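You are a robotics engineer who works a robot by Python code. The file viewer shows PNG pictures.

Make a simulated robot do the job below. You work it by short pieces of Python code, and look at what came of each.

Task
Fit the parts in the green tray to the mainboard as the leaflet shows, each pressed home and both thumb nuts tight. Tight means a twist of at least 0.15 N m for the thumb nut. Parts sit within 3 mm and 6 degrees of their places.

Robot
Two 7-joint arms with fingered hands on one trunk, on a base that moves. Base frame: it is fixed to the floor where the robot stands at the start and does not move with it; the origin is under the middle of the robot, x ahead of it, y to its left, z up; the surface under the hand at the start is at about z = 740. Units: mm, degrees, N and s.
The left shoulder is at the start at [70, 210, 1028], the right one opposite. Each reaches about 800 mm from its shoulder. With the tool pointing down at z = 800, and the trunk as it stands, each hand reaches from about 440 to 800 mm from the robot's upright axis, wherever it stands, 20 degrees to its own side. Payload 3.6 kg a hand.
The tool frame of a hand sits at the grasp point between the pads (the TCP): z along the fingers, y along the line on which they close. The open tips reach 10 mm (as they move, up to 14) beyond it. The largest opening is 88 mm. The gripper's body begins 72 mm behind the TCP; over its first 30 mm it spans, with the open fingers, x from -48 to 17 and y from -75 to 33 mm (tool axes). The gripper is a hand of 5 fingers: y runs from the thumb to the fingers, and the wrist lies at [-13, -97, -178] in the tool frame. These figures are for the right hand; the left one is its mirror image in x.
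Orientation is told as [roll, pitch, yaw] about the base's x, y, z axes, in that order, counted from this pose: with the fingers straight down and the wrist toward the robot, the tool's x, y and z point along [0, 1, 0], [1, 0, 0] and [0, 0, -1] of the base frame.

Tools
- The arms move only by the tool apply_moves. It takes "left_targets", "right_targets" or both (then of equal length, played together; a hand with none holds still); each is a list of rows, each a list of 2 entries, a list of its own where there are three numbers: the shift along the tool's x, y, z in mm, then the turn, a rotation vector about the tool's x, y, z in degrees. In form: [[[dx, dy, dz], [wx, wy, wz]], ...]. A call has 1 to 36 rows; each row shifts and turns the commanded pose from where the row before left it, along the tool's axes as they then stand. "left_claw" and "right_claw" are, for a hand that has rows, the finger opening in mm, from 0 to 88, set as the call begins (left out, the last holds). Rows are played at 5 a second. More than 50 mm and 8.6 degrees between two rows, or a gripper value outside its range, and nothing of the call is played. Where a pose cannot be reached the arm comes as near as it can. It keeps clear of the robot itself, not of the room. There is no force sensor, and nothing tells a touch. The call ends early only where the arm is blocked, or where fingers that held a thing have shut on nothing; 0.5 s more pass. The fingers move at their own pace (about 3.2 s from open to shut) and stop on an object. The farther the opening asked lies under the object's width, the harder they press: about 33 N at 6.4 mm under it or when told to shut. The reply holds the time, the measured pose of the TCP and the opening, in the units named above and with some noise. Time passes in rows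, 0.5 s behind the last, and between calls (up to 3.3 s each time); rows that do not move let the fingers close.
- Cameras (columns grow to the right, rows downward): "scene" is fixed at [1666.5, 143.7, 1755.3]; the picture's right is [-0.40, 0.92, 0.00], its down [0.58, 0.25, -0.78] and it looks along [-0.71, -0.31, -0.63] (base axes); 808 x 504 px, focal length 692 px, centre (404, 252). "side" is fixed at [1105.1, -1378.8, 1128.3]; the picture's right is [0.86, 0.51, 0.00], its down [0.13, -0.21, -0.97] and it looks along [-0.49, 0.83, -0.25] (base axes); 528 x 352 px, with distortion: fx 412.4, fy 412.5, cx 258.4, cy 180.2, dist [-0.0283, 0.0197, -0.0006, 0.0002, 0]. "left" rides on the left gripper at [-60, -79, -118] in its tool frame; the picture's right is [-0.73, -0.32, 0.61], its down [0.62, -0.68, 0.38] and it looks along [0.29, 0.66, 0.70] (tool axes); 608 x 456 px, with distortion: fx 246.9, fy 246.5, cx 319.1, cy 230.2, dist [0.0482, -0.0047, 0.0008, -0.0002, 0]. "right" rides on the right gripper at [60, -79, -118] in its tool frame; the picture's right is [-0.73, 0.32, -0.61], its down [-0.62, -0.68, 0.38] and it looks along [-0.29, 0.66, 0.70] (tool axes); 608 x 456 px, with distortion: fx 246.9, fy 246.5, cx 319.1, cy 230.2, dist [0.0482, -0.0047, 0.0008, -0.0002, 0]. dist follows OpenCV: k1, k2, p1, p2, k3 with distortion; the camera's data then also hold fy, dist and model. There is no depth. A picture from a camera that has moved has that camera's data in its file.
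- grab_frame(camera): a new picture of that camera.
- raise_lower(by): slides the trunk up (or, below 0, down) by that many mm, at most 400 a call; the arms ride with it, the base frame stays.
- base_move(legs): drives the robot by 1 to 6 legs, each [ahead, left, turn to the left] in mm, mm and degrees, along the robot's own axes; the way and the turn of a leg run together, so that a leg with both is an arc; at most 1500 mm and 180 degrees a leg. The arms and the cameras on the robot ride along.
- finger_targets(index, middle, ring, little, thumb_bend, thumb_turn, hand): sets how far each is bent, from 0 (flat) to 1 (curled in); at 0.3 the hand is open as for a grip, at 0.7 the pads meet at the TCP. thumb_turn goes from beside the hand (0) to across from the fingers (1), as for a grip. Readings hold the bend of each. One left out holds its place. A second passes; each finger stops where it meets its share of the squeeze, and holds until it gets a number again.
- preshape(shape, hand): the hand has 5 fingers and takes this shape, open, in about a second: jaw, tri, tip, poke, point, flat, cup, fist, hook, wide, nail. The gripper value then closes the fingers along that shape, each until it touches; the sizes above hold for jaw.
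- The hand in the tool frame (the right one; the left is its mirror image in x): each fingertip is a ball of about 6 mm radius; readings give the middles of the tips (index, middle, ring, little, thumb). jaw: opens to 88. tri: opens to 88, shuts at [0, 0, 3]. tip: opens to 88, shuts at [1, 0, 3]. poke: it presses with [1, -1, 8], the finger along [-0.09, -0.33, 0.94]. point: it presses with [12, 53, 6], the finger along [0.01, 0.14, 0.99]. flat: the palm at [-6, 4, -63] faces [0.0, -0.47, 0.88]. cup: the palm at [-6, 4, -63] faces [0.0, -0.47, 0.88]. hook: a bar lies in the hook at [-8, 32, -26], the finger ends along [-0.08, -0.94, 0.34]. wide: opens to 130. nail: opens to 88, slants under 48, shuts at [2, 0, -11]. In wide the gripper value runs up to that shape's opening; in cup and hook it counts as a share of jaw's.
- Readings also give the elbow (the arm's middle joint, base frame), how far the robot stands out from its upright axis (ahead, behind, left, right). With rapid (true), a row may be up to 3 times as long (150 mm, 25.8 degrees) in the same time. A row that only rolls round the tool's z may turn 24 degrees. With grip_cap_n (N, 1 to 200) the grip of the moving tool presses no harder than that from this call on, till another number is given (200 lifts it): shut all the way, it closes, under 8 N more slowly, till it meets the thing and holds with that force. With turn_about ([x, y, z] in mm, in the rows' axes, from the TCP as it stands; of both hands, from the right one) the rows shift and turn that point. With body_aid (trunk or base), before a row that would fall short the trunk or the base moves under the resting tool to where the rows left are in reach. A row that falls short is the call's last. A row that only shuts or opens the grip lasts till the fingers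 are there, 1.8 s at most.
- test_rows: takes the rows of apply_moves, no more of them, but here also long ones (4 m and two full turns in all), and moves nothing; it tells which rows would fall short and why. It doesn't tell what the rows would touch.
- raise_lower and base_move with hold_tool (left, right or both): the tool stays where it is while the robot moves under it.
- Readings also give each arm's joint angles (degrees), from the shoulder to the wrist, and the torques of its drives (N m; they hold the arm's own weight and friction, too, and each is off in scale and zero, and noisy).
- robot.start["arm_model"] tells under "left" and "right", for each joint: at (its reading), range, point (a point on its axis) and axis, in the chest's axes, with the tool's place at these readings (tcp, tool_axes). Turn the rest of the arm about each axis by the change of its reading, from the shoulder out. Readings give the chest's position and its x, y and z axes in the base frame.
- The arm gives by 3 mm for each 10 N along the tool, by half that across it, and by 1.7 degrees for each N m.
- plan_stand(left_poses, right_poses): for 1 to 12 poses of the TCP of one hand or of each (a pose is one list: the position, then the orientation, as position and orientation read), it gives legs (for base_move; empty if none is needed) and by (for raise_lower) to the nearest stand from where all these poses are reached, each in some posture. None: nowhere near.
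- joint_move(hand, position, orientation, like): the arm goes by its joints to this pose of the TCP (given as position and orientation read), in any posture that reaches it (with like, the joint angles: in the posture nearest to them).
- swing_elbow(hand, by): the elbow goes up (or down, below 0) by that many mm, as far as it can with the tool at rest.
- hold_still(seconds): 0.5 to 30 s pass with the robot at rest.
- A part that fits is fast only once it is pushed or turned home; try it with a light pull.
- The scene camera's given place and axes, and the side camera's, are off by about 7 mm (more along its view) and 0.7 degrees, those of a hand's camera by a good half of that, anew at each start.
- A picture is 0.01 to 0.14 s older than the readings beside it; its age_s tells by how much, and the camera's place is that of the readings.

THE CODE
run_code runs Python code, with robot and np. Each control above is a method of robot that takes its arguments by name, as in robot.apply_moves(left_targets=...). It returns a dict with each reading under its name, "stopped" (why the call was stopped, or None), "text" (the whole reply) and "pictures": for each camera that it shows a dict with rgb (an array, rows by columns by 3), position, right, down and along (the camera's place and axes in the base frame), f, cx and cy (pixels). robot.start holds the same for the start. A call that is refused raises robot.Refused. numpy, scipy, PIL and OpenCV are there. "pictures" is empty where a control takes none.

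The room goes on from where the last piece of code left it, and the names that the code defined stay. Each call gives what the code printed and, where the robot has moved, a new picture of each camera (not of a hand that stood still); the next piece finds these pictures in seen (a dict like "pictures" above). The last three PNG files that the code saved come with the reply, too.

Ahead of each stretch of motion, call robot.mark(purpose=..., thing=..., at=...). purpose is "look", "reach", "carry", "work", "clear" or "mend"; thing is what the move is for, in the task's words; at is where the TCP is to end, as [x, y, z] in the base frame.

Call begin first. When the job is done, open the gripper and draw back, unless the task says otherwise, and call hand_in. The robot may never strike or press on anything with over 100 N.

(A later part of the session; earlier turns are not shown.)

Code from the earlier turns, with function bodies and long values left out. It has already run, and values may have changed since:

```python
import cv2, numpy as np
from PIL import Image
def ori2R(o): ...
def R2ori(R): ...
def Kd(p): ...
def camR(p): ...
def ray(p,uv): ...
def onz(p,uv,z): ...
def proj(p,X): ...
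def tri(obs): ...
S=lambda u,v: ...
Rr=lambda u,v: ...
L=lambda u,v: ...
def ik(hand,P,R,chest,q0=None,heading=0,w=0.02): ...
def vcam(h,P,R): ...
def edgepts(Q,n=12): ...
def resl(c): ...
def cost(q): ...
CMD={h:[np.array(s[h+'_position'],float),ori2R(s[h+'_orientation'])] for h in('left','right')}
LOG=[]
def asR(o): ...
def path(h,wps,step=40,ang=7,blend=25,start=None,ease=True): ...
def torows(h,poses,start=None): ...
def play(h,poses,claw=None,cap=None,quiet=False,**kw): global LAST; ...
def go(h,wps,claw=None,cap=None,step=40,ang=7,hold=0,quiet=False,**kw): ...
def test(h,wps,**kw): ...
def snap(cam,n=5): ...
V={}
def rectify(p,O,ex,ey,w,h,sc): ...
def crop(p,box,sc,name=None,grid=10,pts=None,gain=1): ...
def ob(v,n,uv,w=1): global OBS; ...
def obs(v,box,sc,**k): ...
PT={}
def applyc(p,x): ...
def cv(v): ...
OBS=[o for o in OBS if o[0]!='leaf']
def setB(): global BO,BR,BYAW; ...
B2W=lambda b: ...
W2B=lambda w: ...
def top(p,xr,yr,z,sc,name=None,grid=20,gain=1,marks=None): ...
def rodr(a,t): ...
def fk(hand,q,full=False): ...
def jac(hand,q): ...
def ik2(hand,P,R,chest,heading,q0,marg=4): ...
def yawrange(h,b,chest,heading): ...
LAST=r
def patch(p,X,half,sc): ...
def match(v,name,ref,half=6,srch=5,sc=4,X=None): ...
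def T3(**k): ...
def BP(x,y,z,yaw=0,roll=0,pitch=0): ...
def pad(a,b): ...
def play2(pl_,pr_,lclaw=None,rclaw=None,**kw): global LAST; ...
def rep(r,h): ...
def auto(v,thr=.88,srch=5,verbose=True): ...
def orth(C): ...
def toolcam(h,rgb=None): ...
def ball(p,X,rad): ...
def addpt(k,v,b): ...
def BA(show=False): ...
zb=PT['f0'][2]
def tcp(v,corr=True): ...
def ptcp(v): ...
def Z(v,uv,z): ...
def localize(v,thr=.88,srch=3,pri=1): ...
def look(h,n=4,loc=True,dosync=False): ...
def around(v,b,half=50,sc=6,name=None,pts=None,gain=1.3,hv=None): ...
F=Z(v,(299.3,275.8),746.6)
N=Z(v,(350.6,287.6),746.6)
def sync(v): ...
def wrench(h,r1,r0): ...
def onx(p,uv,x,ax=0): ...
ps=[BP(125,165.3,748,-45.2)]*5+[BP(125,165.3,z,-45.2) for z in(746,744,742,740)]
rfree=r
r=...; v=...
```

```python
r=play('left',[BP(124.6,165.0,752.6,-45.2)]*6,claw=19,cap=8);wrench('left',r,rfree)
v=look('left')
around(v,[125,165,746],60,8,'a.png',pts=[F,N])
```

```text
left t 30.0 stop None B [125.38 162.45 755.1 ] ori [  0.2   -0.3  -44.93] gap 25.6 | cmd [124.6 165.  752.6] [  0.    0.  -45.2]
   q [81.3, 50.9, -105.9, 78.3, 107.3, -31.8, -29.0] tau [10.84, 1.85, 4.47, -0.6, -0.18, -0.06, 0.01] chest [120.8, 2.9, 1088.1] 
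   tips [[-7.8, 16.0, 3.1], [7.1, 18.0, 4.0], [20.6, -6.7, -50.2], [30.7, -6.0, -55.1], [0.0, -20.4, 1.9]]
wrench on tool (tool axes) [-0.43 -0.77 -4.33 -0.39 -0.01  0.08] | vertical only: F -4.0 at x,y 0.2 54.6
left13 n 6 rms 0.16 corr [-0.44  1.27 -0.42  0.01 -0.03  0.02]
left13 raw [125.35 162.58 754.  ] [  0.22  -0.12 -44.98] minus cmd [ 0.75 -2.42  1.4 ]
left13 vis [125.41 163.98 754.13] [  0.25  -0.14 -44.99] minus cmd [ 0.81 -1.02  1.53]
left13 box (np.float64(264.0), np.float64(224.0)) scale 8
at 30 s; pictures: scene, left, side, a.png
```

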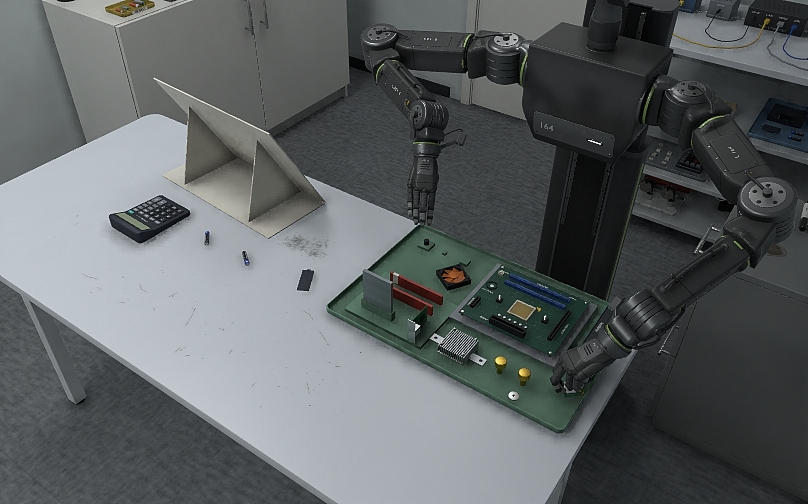

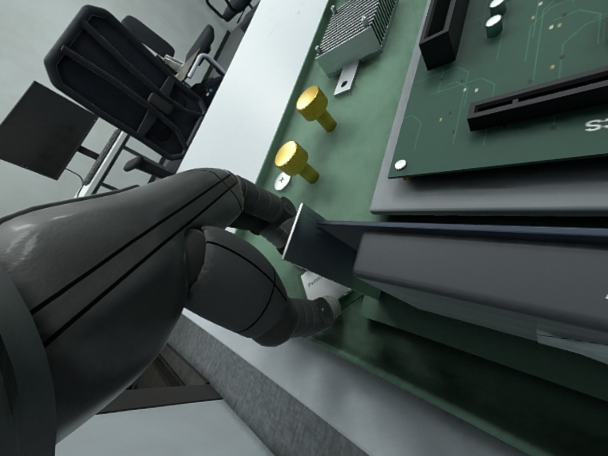

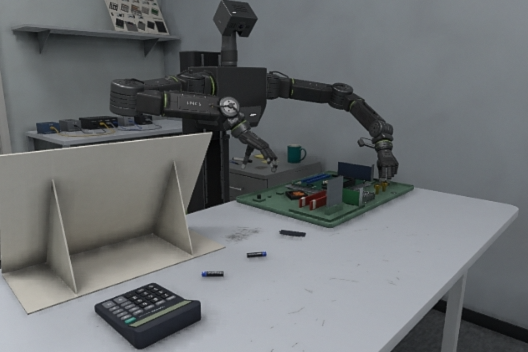

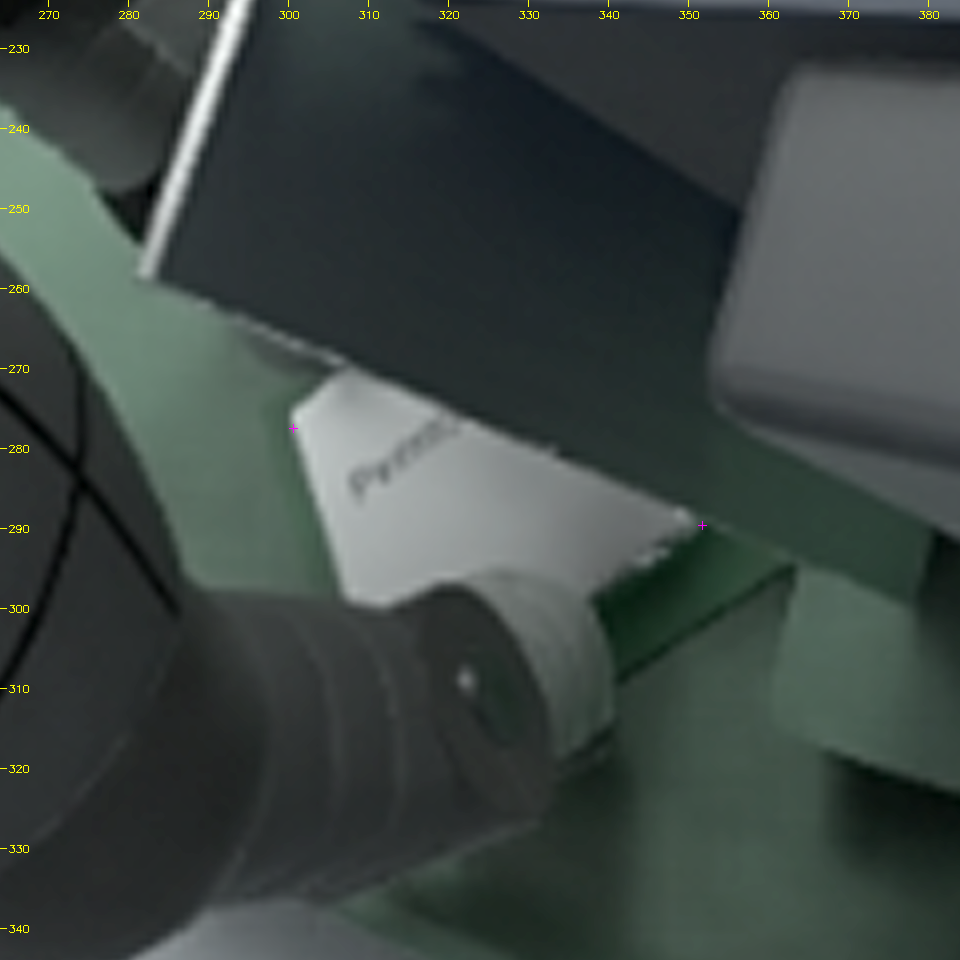

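```python
robot.mark(purpose='carry',thing='processor',at=B2W([15,0,776]).tolist())
ps=[BP(124.6+d*.707,165-d*.707,753.6,-45.2) for d in(3,8,13,17)]+[BP(137.3,152.3,z,-45.2) for z in(756,760,764)]
r=play('left',ps)
v=look('left')
around(v,[137,152,750],60,8,'a.png',pts=[F+[12.7,-12.7,0],N+[12.7,-12.7,0],F+[12.7,-12.7,10],N+[12.7,-12.7,10]])
```

```text
left t 32.0 stop None B [137.81 151.17 763.8 ] ori [  0.     0.   -45.03] gap 19.9 | cmd [137.3 152.3 764. ] [  0.    0.  -45.2]
   q [82.1, 48.5, -105.1, 76.4, 107.0, -33.5, -27.7] tau [13.65, 1.96, 6.47, -0.46, 0.06, 0.5, 0.02] chest [122.9, 3.2, 1088.3] 
   tips [[-7.0, 13.5, 3.4], [7.2, 15.0, 2.9], [22.0, -2.3, -54.7], [31.4, -4.7, -59.4], [0.7, -15.2, 2.4]]
left14 n 8 rms 0.15 corr [-0.23  0.6   0.33 -0.   -0.03  0.09]
left14 raw [137.29 151.74 763.88] [  0.09   0.01 -45.01] minus cmd [-0.01 -0.56 -0.12]
left14 vis [137.75 152.32 763.64] [  0.18   0.02 -45.06] minus cmd [ 0.45  0.02 -0.36]
left14 box (np.float64(270.0), np.float64(224.0)) scale 8
at 32 s; pictures: scene, left, side, a.png
```

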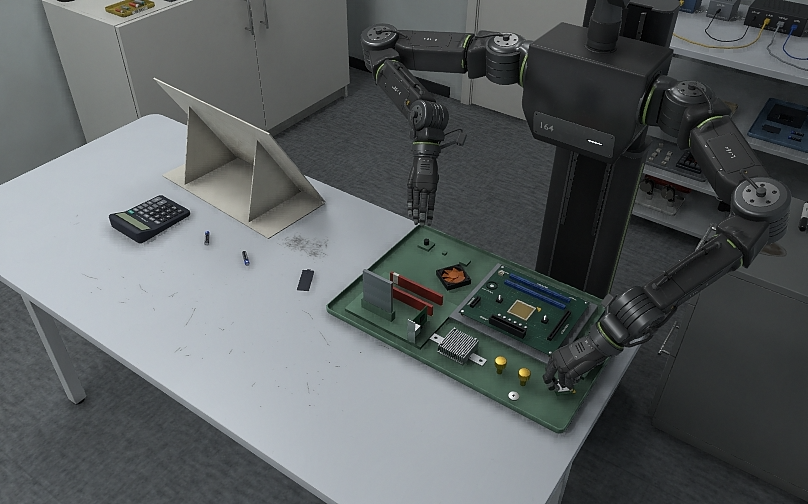

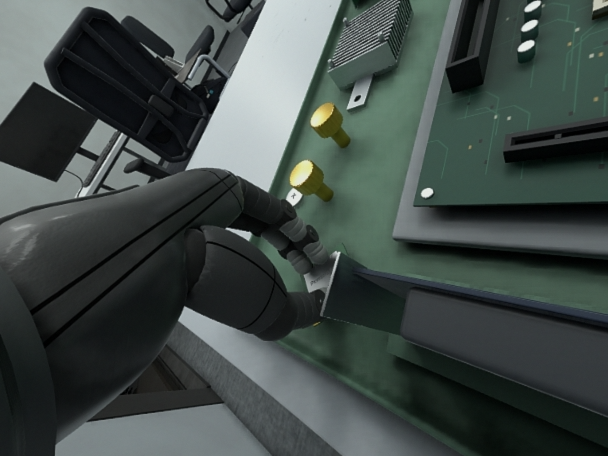

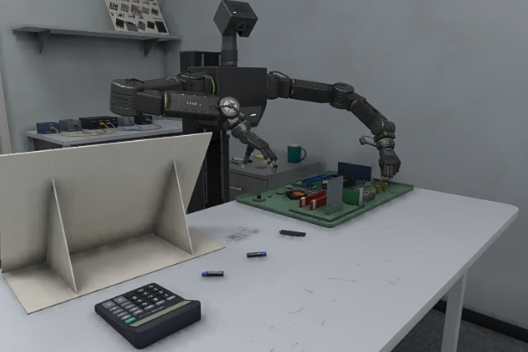

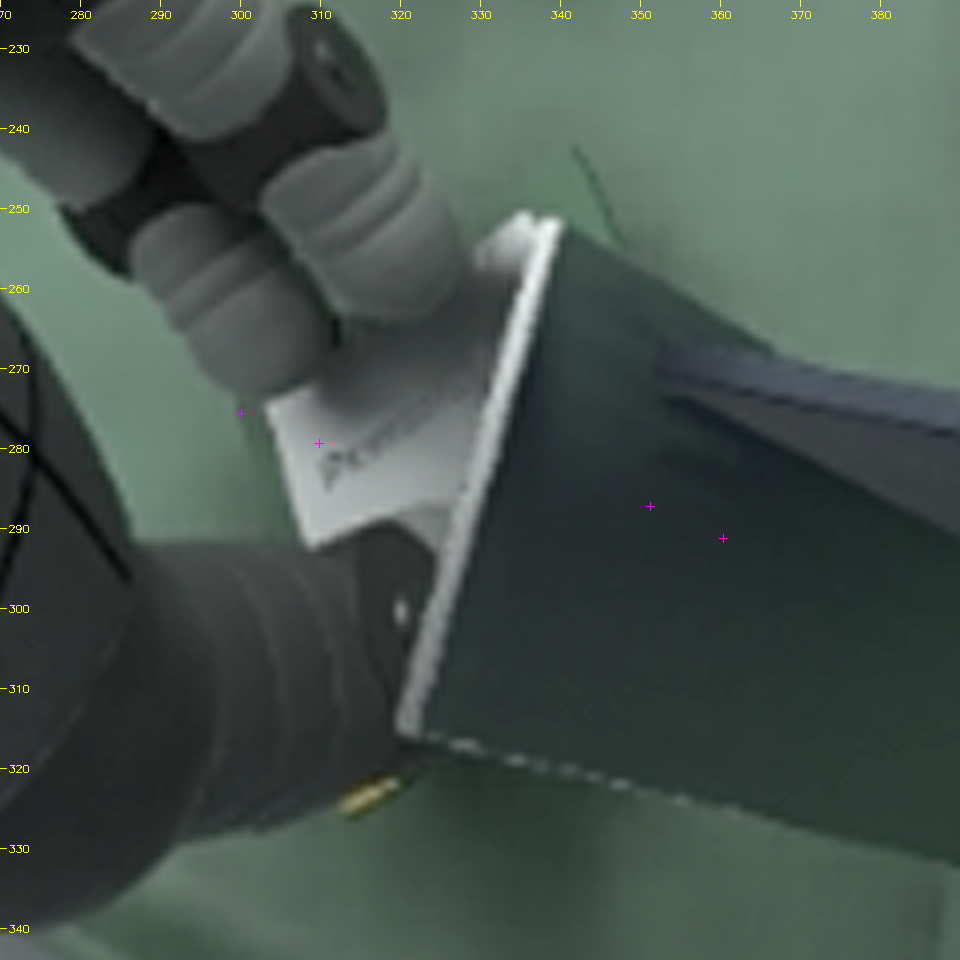

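```python
sv=look('scene');dv=look('side')
def sq(c,half,yaw,z):
    a=np.radians(yaw+np.array([45,135,225,315,45]));return np.c_[c[0]+half*2**.5*np.cos(a),c[1]+half*2**.5*np.sin(a),z+0*a]
a=around(sv,[137,152,750],25,14,gain=1.5,pts=[sq((137.5,152),18.7,-45,743.6)]);b=around(dv,[137,152,750],25,14,gain=1.7,pts=[sq((137.5,152),18.7,-45,743.6)])
Image.fromarray(np.hstack([a,b])).save('a.png')
for z in(746.6,752,756.6):print(z,Z(v,(303,274),z),Z(v,(335.6,250),z),Z(v,(341.5,242),z-3))
```

```text
scene15 box (np.float64(538.0), np.float64(361.0)) scale 14
side16 box (np.float64(358.0), np.float64(158.0)) scale 14
746.6 [164.94 149.87 746.6 ] [143.08 129.66 746.6 ] [142.56 122.82 743.6 ]
752 [159.66 150.39 752.  ] [138.75 131.05 752.  ] [138.35 124.47 749.  ]
756.6 [155.17 150.84 756.6 ] [135.06 132.24 756.6 ] [134.76 125.88 753.6 ]
at 32 s; pictures: a.png
```

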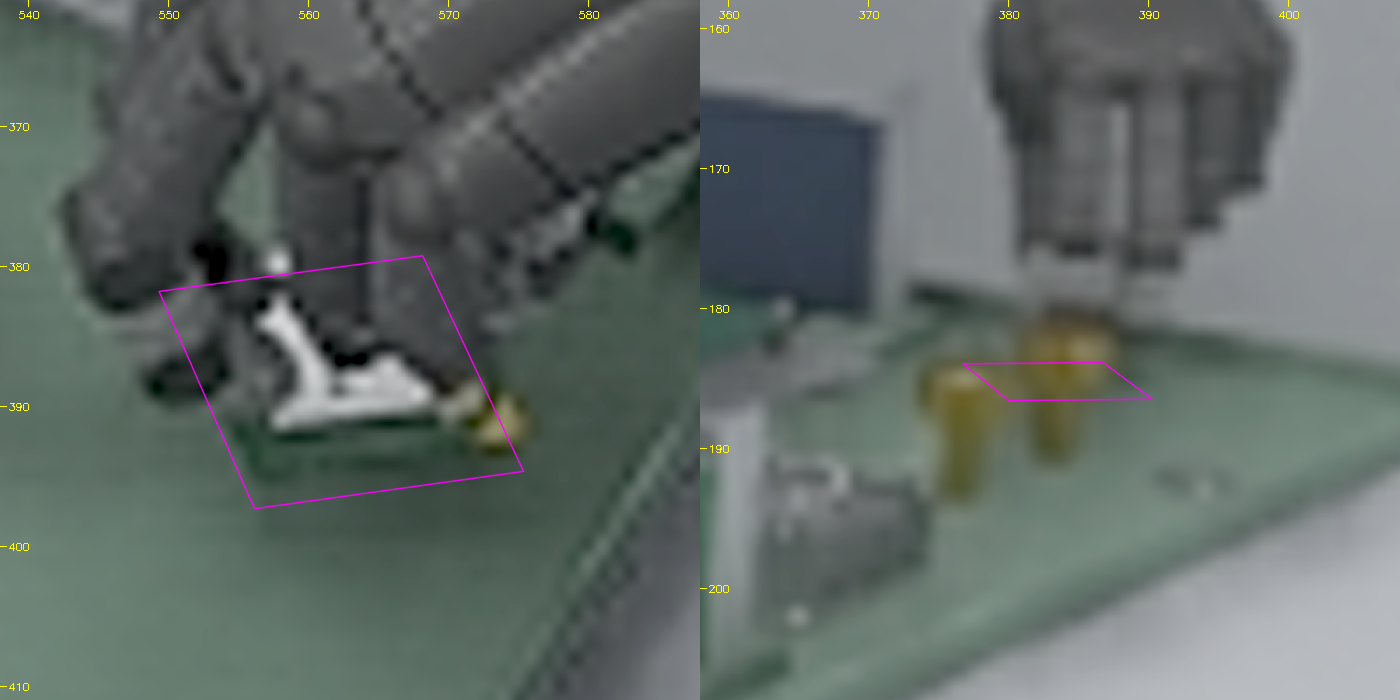

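```python
print(T3(**{v:(303,274),sv:(557.3,391.8)}))
r=play('left',[BP(137.3+d,152.3-d,764+d*.5,-45.2) for d in(1,2,4,6,8)],claw=13,cap=6)
v=look('left');sv=look('scene')
a=around(v,[145,144,755],50,7);b=around(sv,[145,144,755],25,14,gain=1.5)
Image.fromarray(np.hstack([a,b])).save('a.png')
```

```text
(array([158.75, 150.41, 752.95]), np.float64(0.1))
left t 33.5 stop None B [145.76 142.07 769.1 ] ori [  0.1    0.   -45.03] gap 19.4 | cmd [145.3 144.3 768. ] [  0.    0.  -45.2]
   q [82.3, 46.7, -104.6, 74.7, 107.0, -34.3, -27.1] tau [13.11, 0.89, 6.48, -0.83, 0.0, 0.57, 0.05] chest [122.9, 3.1, 1088.3] 
   tips [[-6.3, 11.9, 3.6], [7.2, 15.0, 2.9], [22.0, -2.3, -54.7], [31.4, -4.7, -59.4], [0.2, -13.2, 1.9]]
left17 n 7 rms 0.16 corr [-0.51  1.3  -0.99  0.01 -0.    0.02]
left17 raw [146.13 141.86 767.67] [  0.15  -0.01 -45.06] minus cmd [ 0.83 -2.44 -0.33]
left17 vis [145.81 143.44 768.2 ] [  0.16  -0.01 -45.08] minus cmd [ 0.51 -0.86  0.2 ]
left17 box (np.float64(279.0), np.float64(235.0)) scale 7
scene18 box (np.float64(533.0), np.float64(360.0)) scale 14
at 34 s; pictures: scene, left, side, a.png
```

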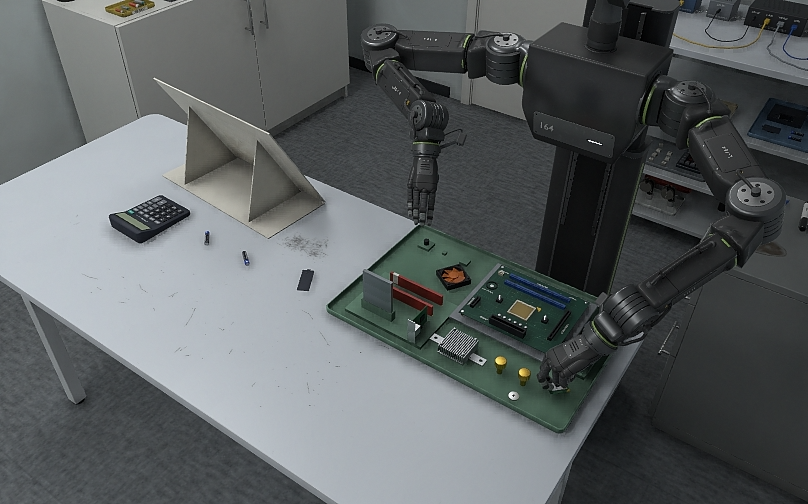

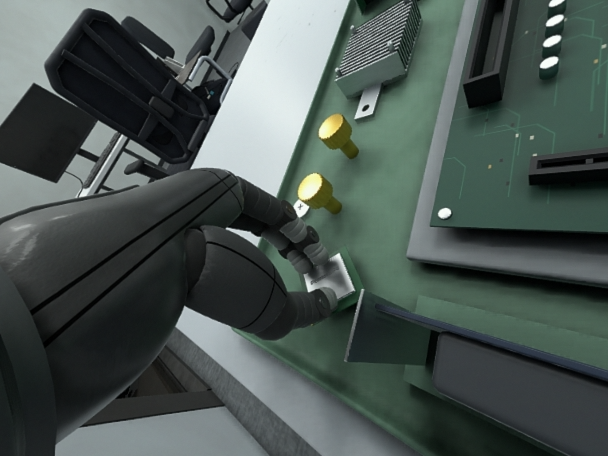

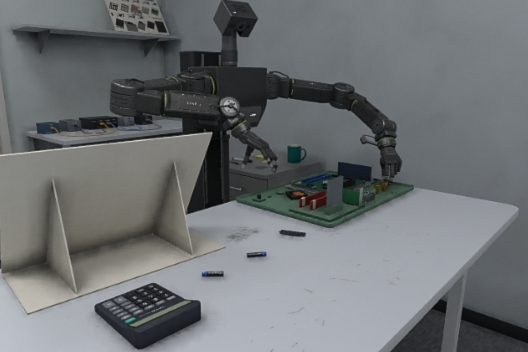

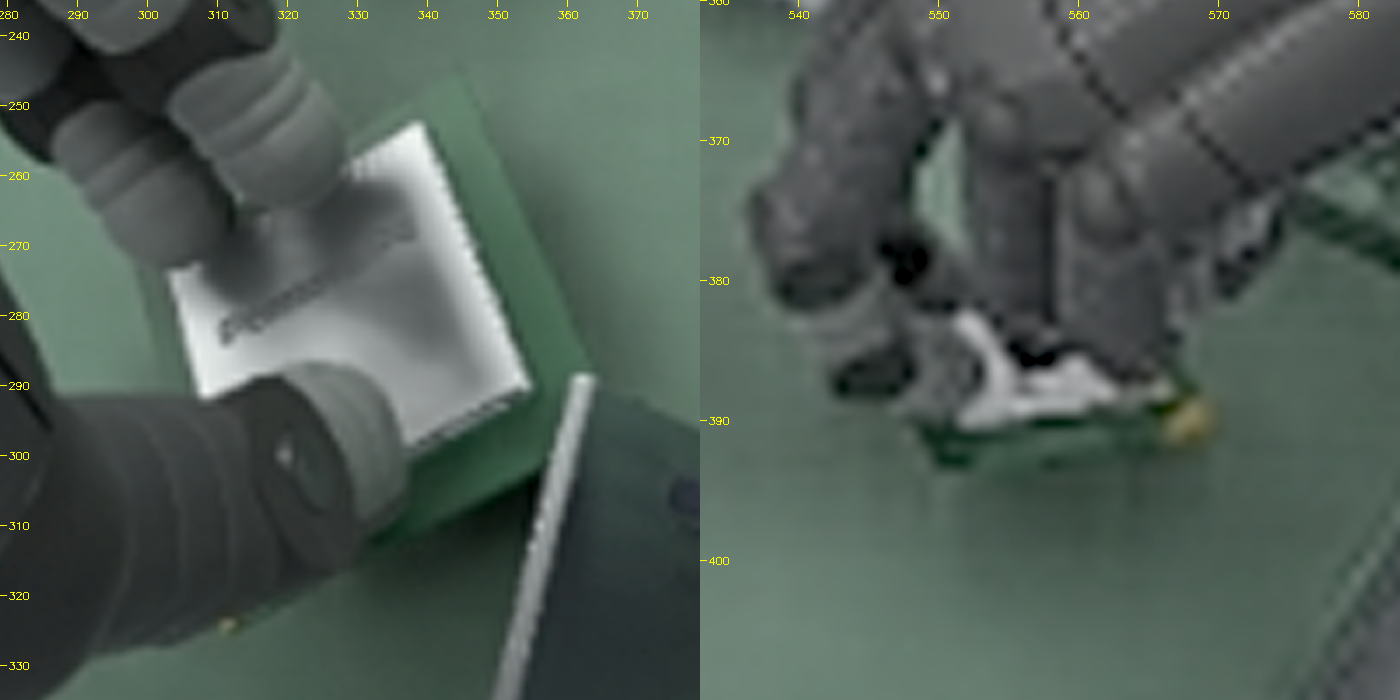

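```python
W=[BP(143,135,800,-45),BP(120,70,810,-35),BP(15,0,808,0),BP(15,0,792,0)]
r=go('left',W,step=[9,18,18,8],ang=5)
v=look('left');rv=look('right');sv=look('scene')
a=around(v,[15,0,775],50,8);b=around(rv,[15,0,775],40,10,gain=1.3)
Image.fromarray(np.hstack([a,b])).save('a.png');around(sv,[15,0,775],28,14,'b.png')
```

```text
t: 36.8
left_position: [639.0, -6.9, 807.8]
left_orientation: [0.3, 0.1, -21.5]
left_finger_gap: 15.1
left_shape: tri
left_bend: [0.64, 0.64, 0.95, 0.96, 0.63, 1.0]
left_fingertips: [[-7.1, 13.5, 3.3], [7.7, 12.6, 3.1], [21.5, -4.8, -46.6], [31.1, -7.1, -52.1], [-0.1, -13.8, 2.4]]
left_joint angles: [91.9, 40.9, -111.6, 116.1, 42.8, -61.7, 83.8]
left_joint torques: [11.43, 0.1, 6.62, 0.21, -0.42, 0.05, 0.05]
left_elbow: [516.0, 315.3, 1083.8]
right_position: [462.2, -281.2, 849.5]
right_orientation: [0.0, 0.1, 17.6]
right_finger_gap: 87.6
right_shape: jaw
right_bend: [0.3, 0.3, 0.3, 0.3, 0.3, 0.97]
right_fingertips: [[5.6, 49.0, 2.3], [-9.1, 49.3, 3.1], [-23.0, 50.2, 0.1], [-36.3, 48.6, -15.6], [0.0, -49.7, 0.9]]
right_joint angles: [78.9, 78.0, -92.4, 140.0, 54.3, -53.4, 41.7]
right_joint torques: [6.73, 1.15, 4.78, 1.8, -0.11, 0.42, 0.09]
right_elbow: [165.0, -525.8, 1069.4]
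left joints allow a turn about the tool's z of: [40.0, -110.0]
trunk travel left (down, up): [-624.0, 316.0]
robot x, y, heading: [119.8, 5.1, -12.6]
stands out: [557.0, 267.0, 461.0, 568.0]
chest position: [122.0, 3.4, 1088.3]
chest axes: [[0.9754, -0.2204, -0.0024], [0.2204, 0.9754, 0.0006], [0.0022, -0.0011, 1.0]]
stopped in row 14 (left hand): the held thing left the tool; the commanded pose is now the measured one
left t 36.8 stop stopped in row 14 (left hand): the held thing left the tool; the commanded pose is now the measured one B [ 41.05  14.45 807.8 ] ori [ 0.3   0.1  -9.03] gap 15.1 | cmd [ 15.   0. 792.] [ 0.  0. -0.]
   q [91.9, 40.9, -111.6, 116.1, 42.8, -61.7, 83.8] tau [11.43, 0.1, 6.62, 0.21, -0.42, 0.05, 0.05] chest [122.0, 3.4, 1088.3] 
   tips [[-7.1, 13.5, 3.3], [7.7, 12.6, 3.1], [21.5, -4.8, -46.6], [31.1, -7.1, -52.1], [-0.1, -13.8, 2.4]]
left19 n 24 rms 0.49 corr [-0.21 -0.73 -0.74  0.13 -0.02 -0.03]
left19 raw [ 40.13  16.25 807.5 ] [ 0.21  0.16 -8.93] minus cmd [25.13 16.25 15.5 ]
left19 vis [ 40.41  15.51 808.53] [ 0.16  0.04 -8.98] minus cmd [25.41 15.51 16.53]
right20 few points 1
right20 raw [ -72.23 -289.92  850.93] [-0.02  0.14 30.07] minus cmd [-0.27  1.01  1.25]
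right20 vis [ -72.23 -289.92  850.93] [-0.02  0.14 30.07] minus cmd [-0.27  1.01  1.25]
left19 box (np.float64(337.0), np.float64(256.0)) scale 8
right20 box (np.float64(158.0), np.float64(-15.0)) scale 10
scene21 box (np.float64(494.0), np.float64(278.0)) scale 14
at 37 s; pictures: scene, left, side, a.png, b.png
```

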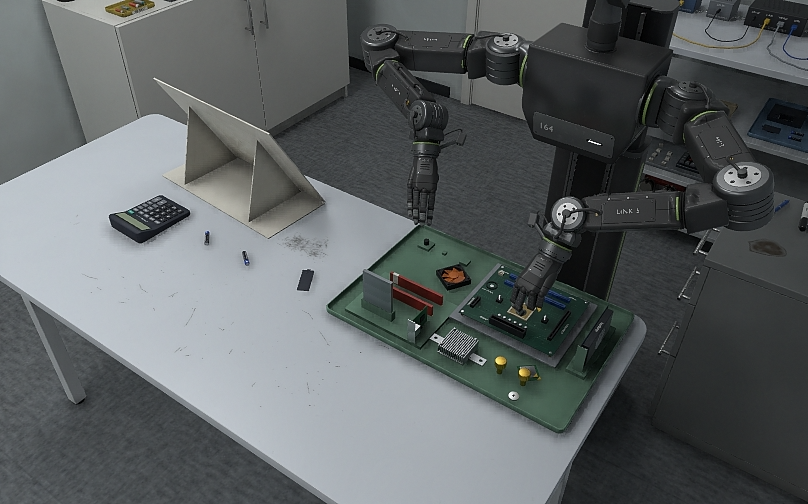

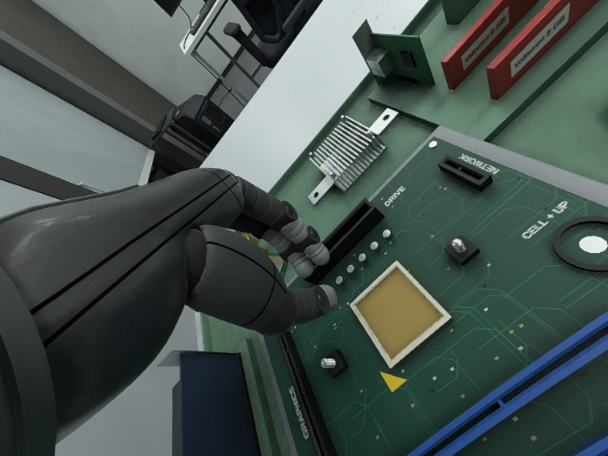

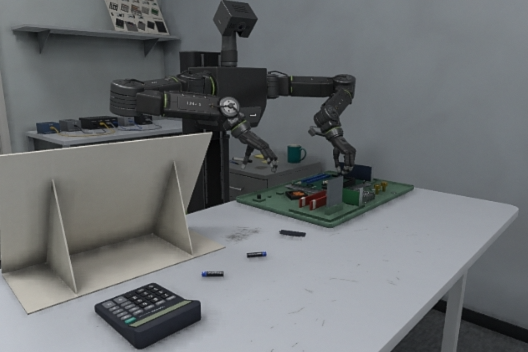

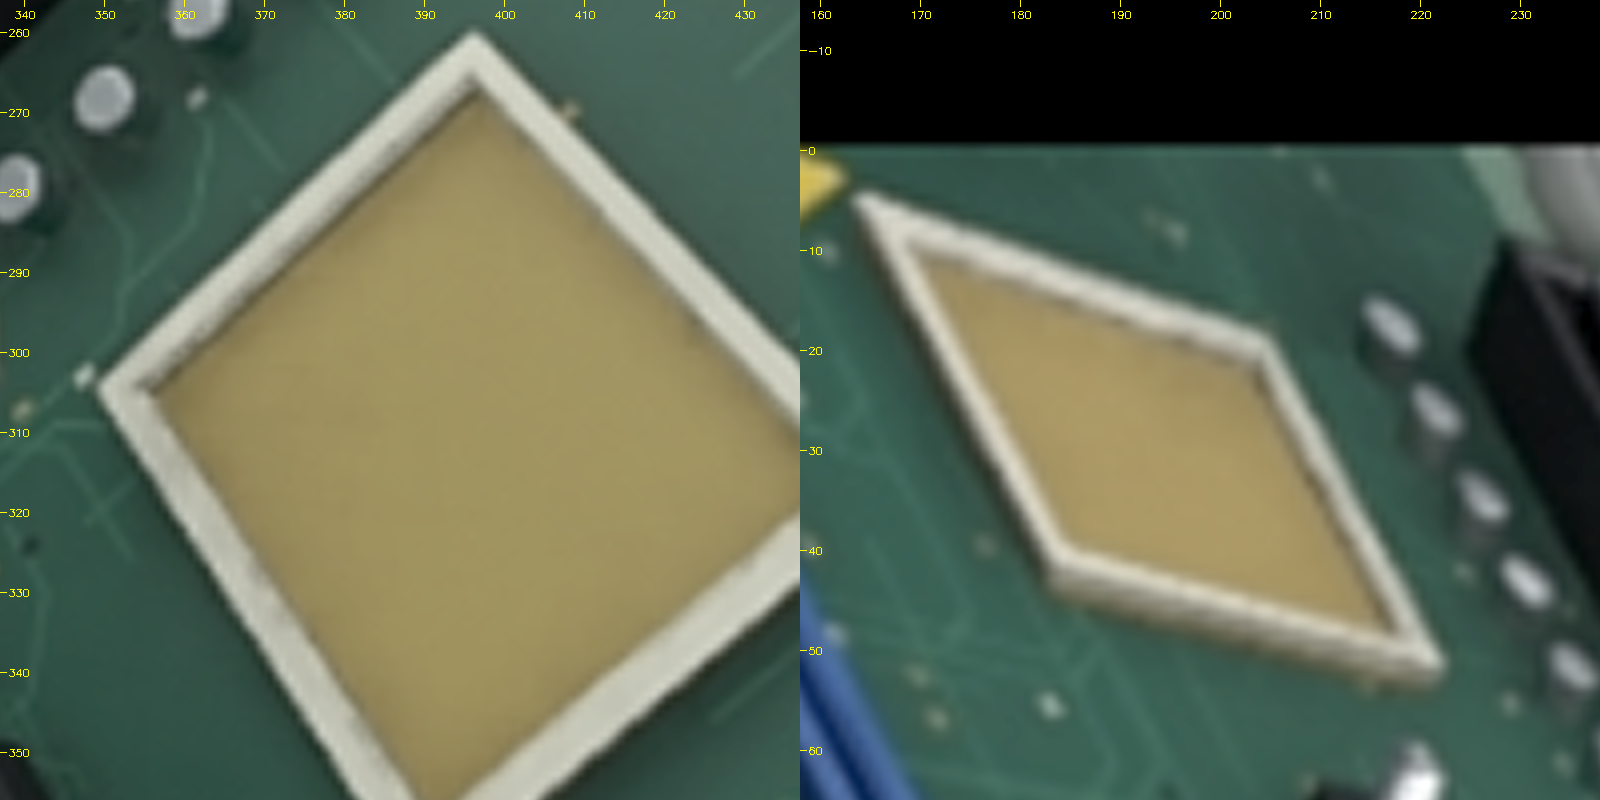

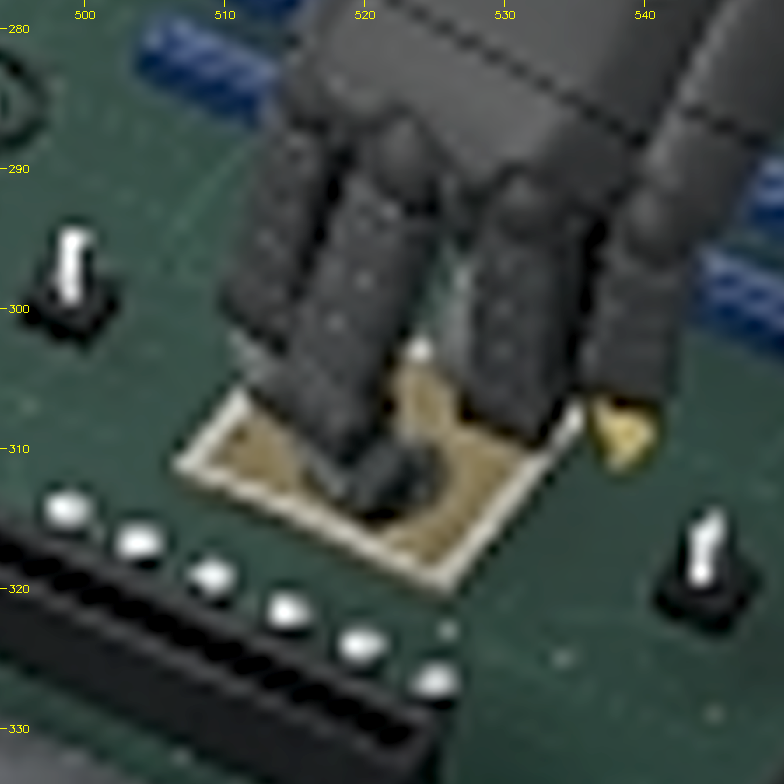

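```python
sync(v)
dv=look('side')
a=around(sv,[140,85,745],28,14,gain=1.3);b=around(dv,[140,85,745],28,14,gain=1.5)
Image.fromarray(np.hstack([a,b])).save('a.png')
around(v,[140,85,745],40,12,'b.png',gain=1.6)
top(sv,(80,230),(0,200),743.6,5,'c.png')
```

```text
scene21 box (np.float64(501.0), np.float64(345.0)) scale 14
side22 box (np.float64(347.0), np.float64(161.0)) scale 14
left19 box (np.float64(230.0), np.float64(230.0)) scale 12
at 37 s; pictures: a.png, b.png, c.png
```

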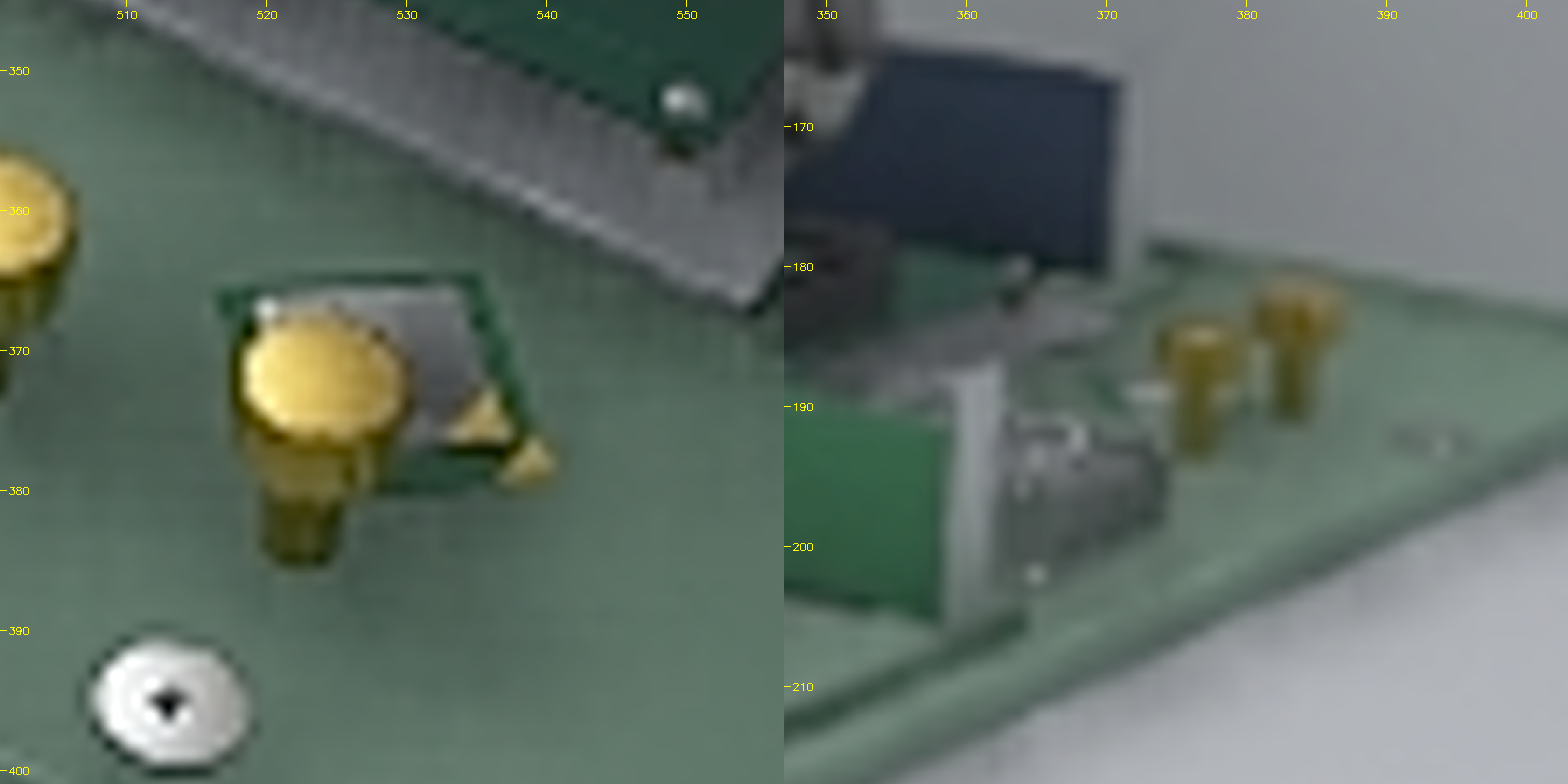

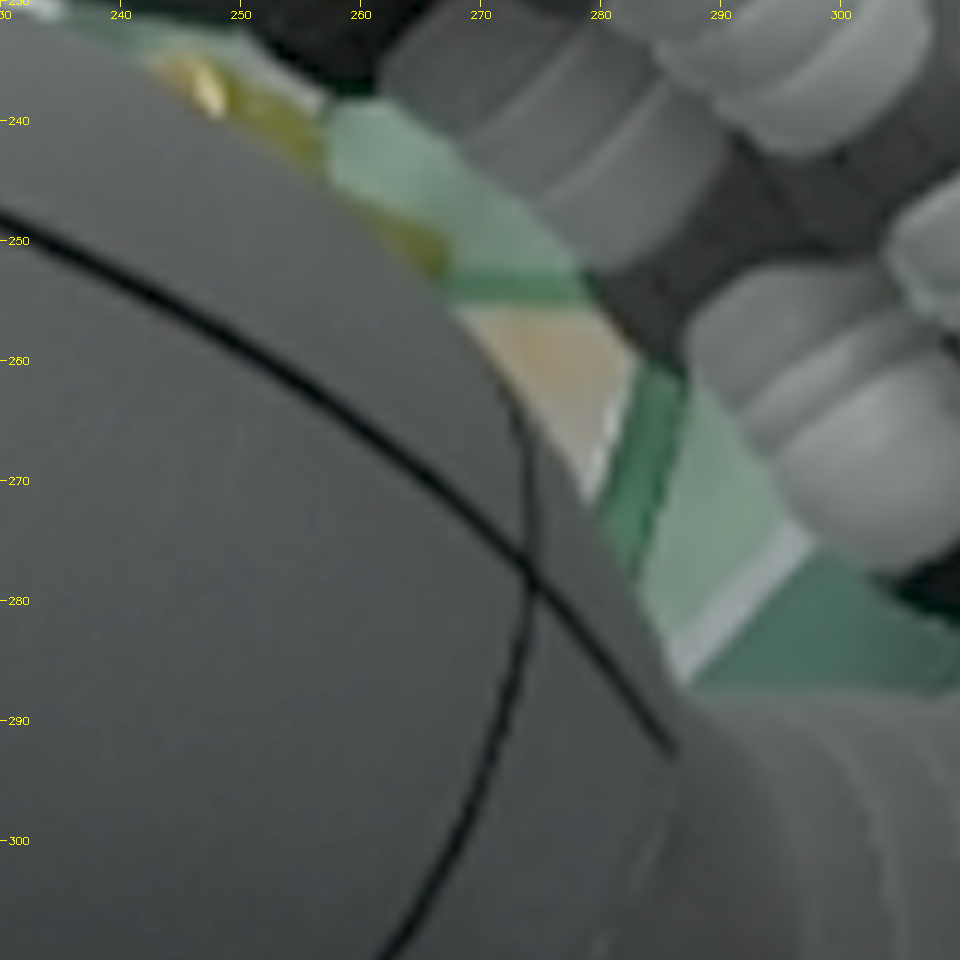

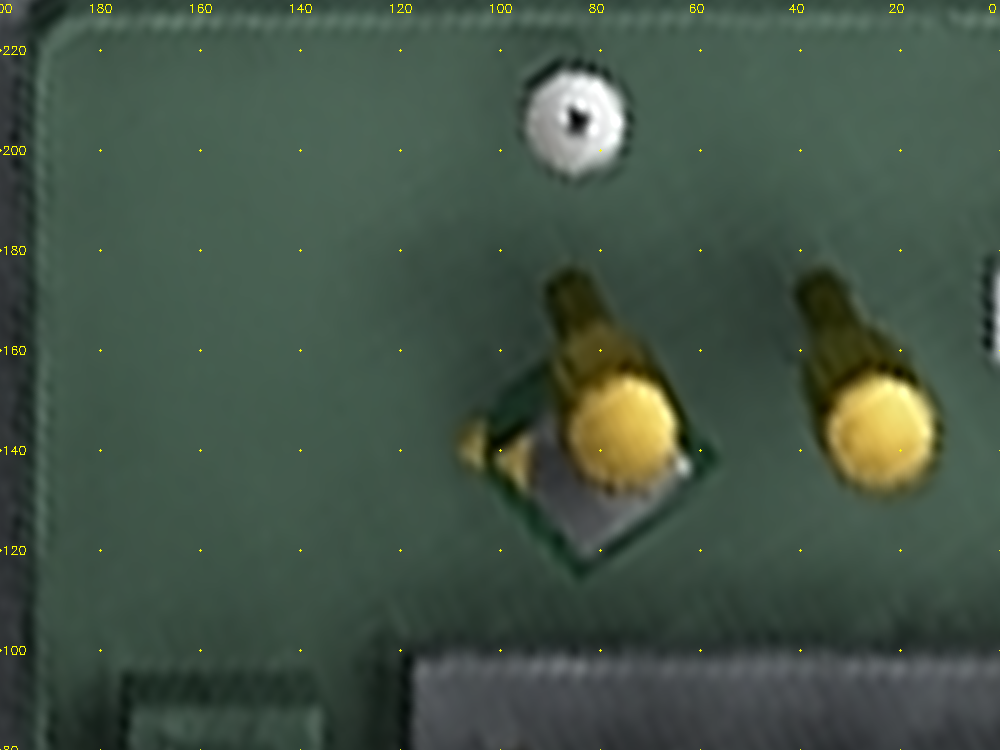

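```python
tl=toolcam('left')
for x in(7,9,11):print('index',onx(tl,(288.5,217.5),-x),onx(tl,(264,189),-x-3))
for x in(-2,0,2,4):print('middle',onx(tl,(279.3,264),x),onx(tl,(270.5,230),x))
print('frame FL corner',T3(left0=(420,219),left1=(419.3,336.3),left2=(431.5,265),right0=(73.2,54.5)))
print('frame bottom',Z('scene0',(554.3,367.7),742))
for nme,u in dict(N=(535.2,364.3),R=(516.3,365.7)).items():print(nme,Z(sv,u,743.6))
for nme,u in dict(N=(533.7,365.4),R=(519,366.4),L=(537.8,376.2)).items():print(nme,Z(sv,u,746.6))
for u in[(268,255.3),(279,255.6),(283.2,260),(279.2,272.5)]:print(Z(v,u,746.6))
for u in[(268,252.4),(278.5,252.6),(287.3,262),(282.7,277.5)]:print(Z(v,u,743.6))
print([ (nme,yawrange(h,b,np.array([122,3,1088]),-12.6)) for h,nme,b in[('left','sock',[15,0,775]),('left','cpu',[140,81,745]),('right','cpu',[140,81,745]),('left','coin',[207,86,742])]])
crop(V['left2'],(220,160,360,380),5,'a.png',gain=1.7)
```

```text
index [ -7.    35.48 -17.42] [-10.    44.45 -37.64]
index [ -9.    31.36 -20.84] [-12.    39.72 -40.46]
index [-11.    27.24 -24.26] [-14.    35.   -43.28]
middle [ -2.    -2.58 -31.59] [ -2.    21.06 -31.28]
middle [  0.    -0.12 -28.95] [  0.    24.33 -28.63]
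middle [  2.     2.34 -26.31] [  2.    27.61 -25.98]
middle [  4.     4.8  -23.67] [  4.    30.88 -23.33]
frame FL corner (array([104.43, 118.65, 751.91]), np.float64(1.0))
frame bottom [ 98.53 117.67 742.  ]
N [113.55  84.12 743.6 ]
R [138.02  55.92 743.6 ]
N [120.41  83.9  746.6 ]
R [139.16  61.95 746.6 ]
L [140.33 102.47 746.6 ]
[157.75  79.04 746.6 ]
[143.99  66.58 746.6 ]
[134.56  64.34 746.6 ]
[126.2   74.88 746.6 ]
[164.74  79.47 743.6 ]
[151.21  67.27 743.6 ]
[131.1   62.73 743.6 ]
[120.55  75.41 743.6 ]
[('sock', [-150, 90]), ('cpu', [-90, 75]), ('cpu', [15, 45]), ('coin', [-60, 60])]
at 37 s; pictures: a.png
```

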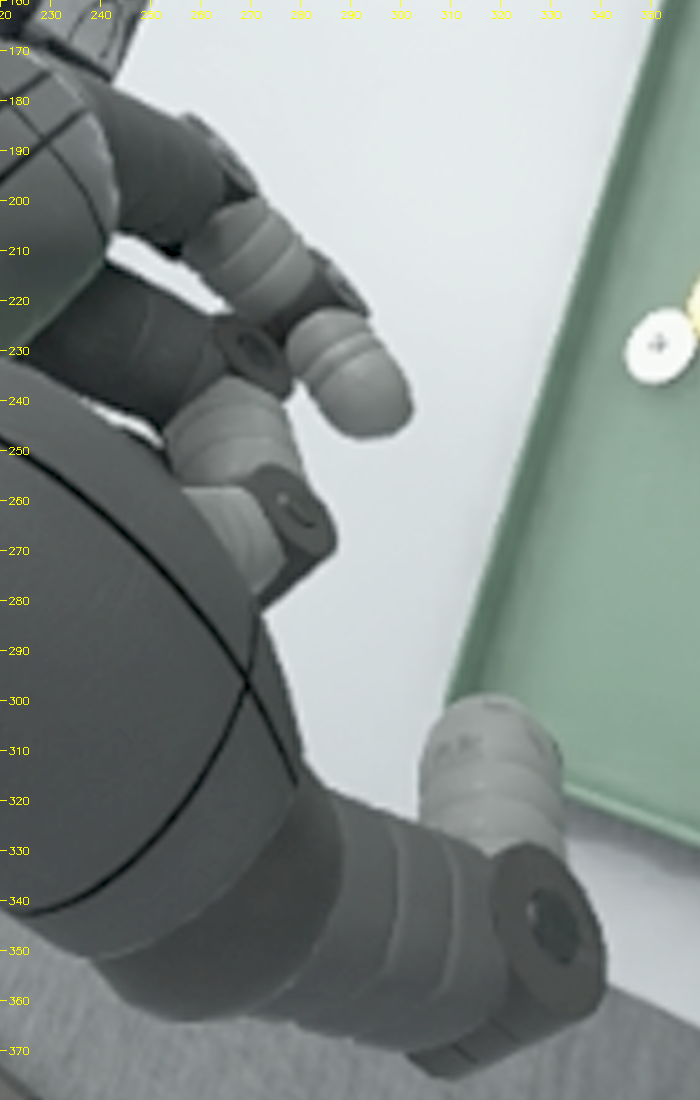

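```python
def play(h,poses,claw=None,cap=None,quiet=False,**kw):
    global LAST
    for i in range(0,len(poses),36):
        ps=poses[i:i+36];a={h+'_targets':torows(h,ps)}
        if claw is not None and i==0:a[h+'_claw']=float(claw)
        if cap is not None and i==0:a['grip_cap_n']=cap
        r=robot.apply_moves(**a,**kw);LAST=r;CMD[h]=[ps[-1][0].copy(),ps[-1][1].copy()];LOG.append((h,r,list(CMD[h])))
        if r['stopped']:
            CMD[h]=[np.array(r[h+'_position'],float),ori2R(r[h+'_orientation'])];rep(r,h);raise RuntimeError(r['stopped'])
    if not quiet:rep(r,h)
    return r
def test(h,wps,**kw):
    ps=path(h,wps,**kw);t=robot.test_rows(**{h+'_targets':torows(h,ps[:36])})['text'].split('\n')[0];print(len(ps),t);return 'every row' in t
W=[BP(90,45,815,15),BP(136.3,84.6,795,41)]
assert test('left',W+[BP(136.3,84.6,753,41),BP(155,140,754,41)])
robot.mark(purpose='mend',thing='processor',at=B2W([136.3,84.6,753.5]).tolist())
r=robot.preshape(shape='tip',hand='left')
r=go('left',W,claw=34,step=15,ang=6);rfree=r
v=look('left')
around(v,[140,81,750],60,8,'a.png',pts=[sq((139.6,81.3),14.3,-49,746.6)])
```

```text
11 every row is in reach
left t 40.3 stop None B [135.41  84.68 794.9 ] ori [ 0.   -0.1  40.77] gap 32.8 | cmd [136.3  84.6 795. ] [ 0.  0. 41.]
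   q [95.9, 26.6, -120.0, 87.4, 58.8, -73.7, 113.4] tau [14.68, -0.1, 5.65, -1.66, -0.58, -0.15, 0.04] chest [122.3, 3.2, 1088.4] 
   tips [[0.3, 22.8, 4.4], [5.9, -2.8, -38.8], [19.1, -5.9, -46.5], [30.9, -7.3, -51.0], [0.2, -23.9, 3.1]]
left23 few points 1
left23 raw [136.24  84.14 795.64] [ 0.11 -0.08 40.8 ] minus cmd [-0.06 -0.46  0.64]
left23 vis [136.24  84.14 795.64] [ 0.11 -0.08 40.8 ] minus cmd [-0.06 -0.46  0.64]
left23 box (np.float64(300.0), np.float64(230.0)) scale 8
at 40 s; pictures: scene, left, side, a.png
```

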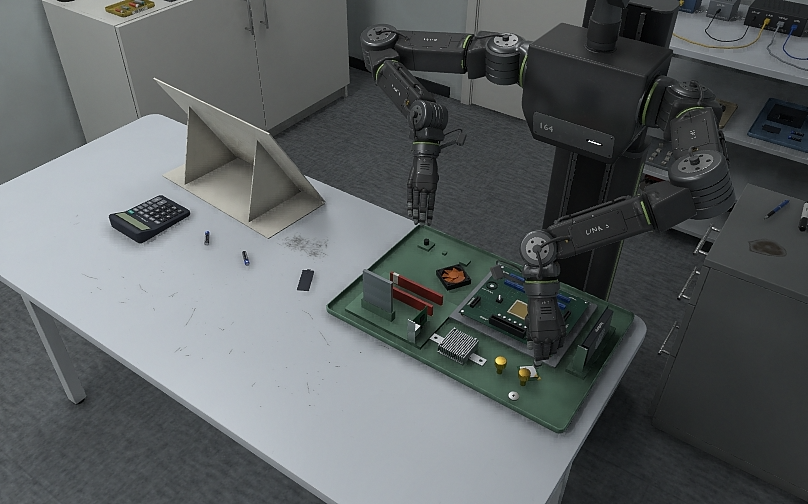

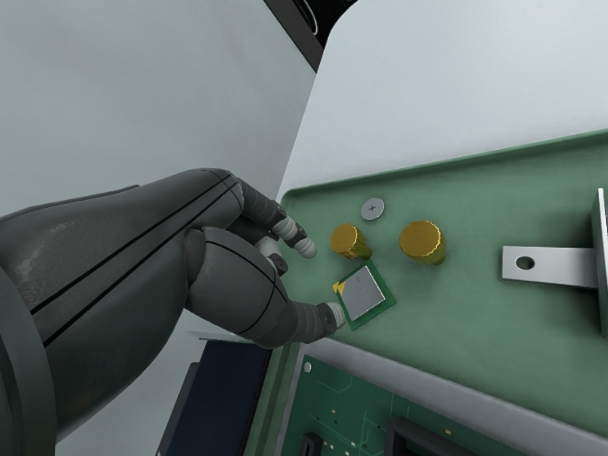

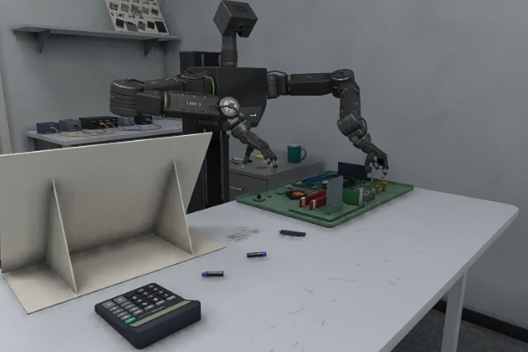

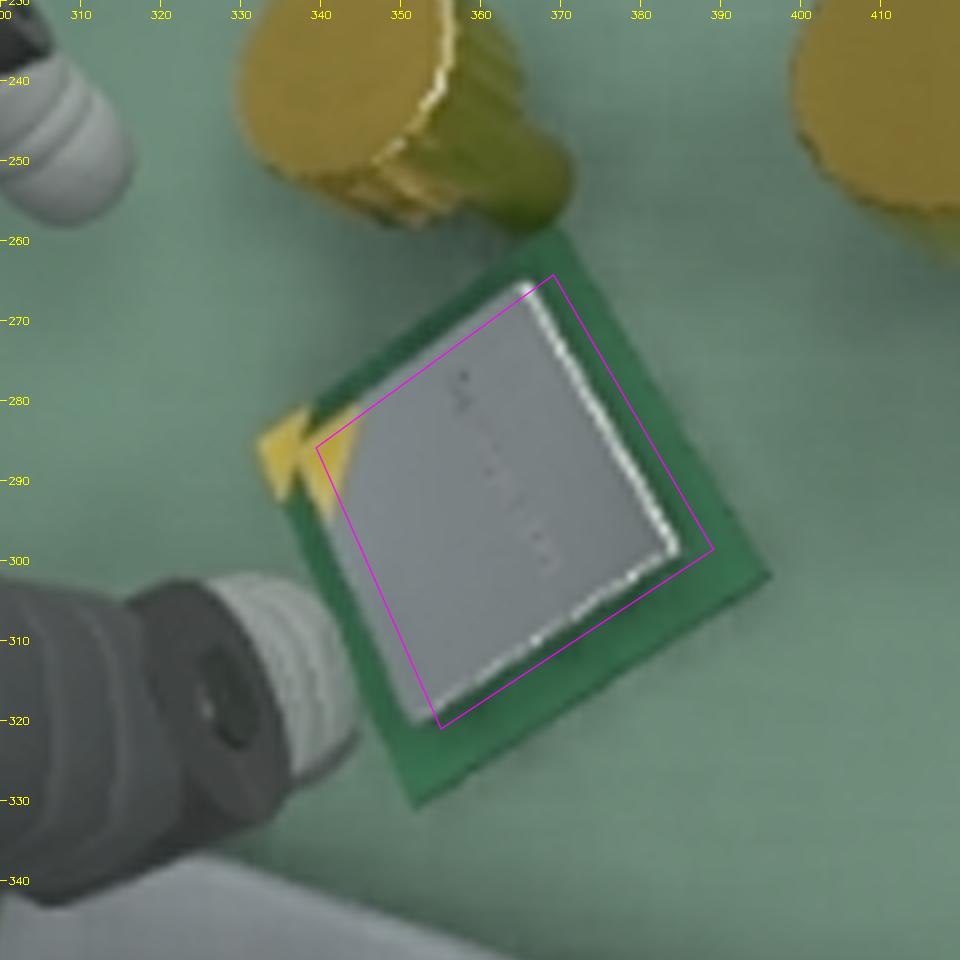

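```python
auto('left23',thr=.75,srch=5)
a=crop(V[v],(320,190,460,280),8);b=crop(V[v],(290,345,330,390),8);c=crop(V[v],(505,240,545,285),8)
Image.fromarray(np.hstack([a,np.vstack([b,c])])).save('a.png')
for o in OBS:
    if o[0]=='left19':print(o[1],(proj(cv('left19'),PT[o[1]])-o[2]).round(1),end='; ')
top('left19',(-80,100),(-115,115),zb,6,'b.png',grid=10)
```

```text
left23 [('scFL', [-0.9, 1.6]), ('hsL', [-0.5, 1.5]), ('f8', [-0.3, 1.7])]
scFR [ 0.2 -0.2]; skNL [0.4 0.1]; skNR [ 0.4 -0.6]; skFR [-0.3  0.1]; skFL [-0.2 -0.1]; hsR [ 0.1 -0.2]; hsL [-0.2 -0. ]; c1 [0. 0.]; c2 [-0.   0.1]; c3 [-0.  -0.1]; c4 [-0.1  0. ]; c5 [-0.4  0.1]; cellc [ 2.8 -0.4]; f1 [-0.  -0.1]; f4 [-0.1 -0.2]; f5 [-0.2 -0. ]; f6 [-0.  -0.7]; f7 [ 0.3 -0. ]; g0 [-0.2 -0. ]; g1 [-0.5  0.6]; g2 [-0.3  0.5]; g5 [ 0.2 -0. ]; g7 [-0.   0.2]; h3 [0.3 0.3];
at 40 s; pictures: a.png, b.png
```

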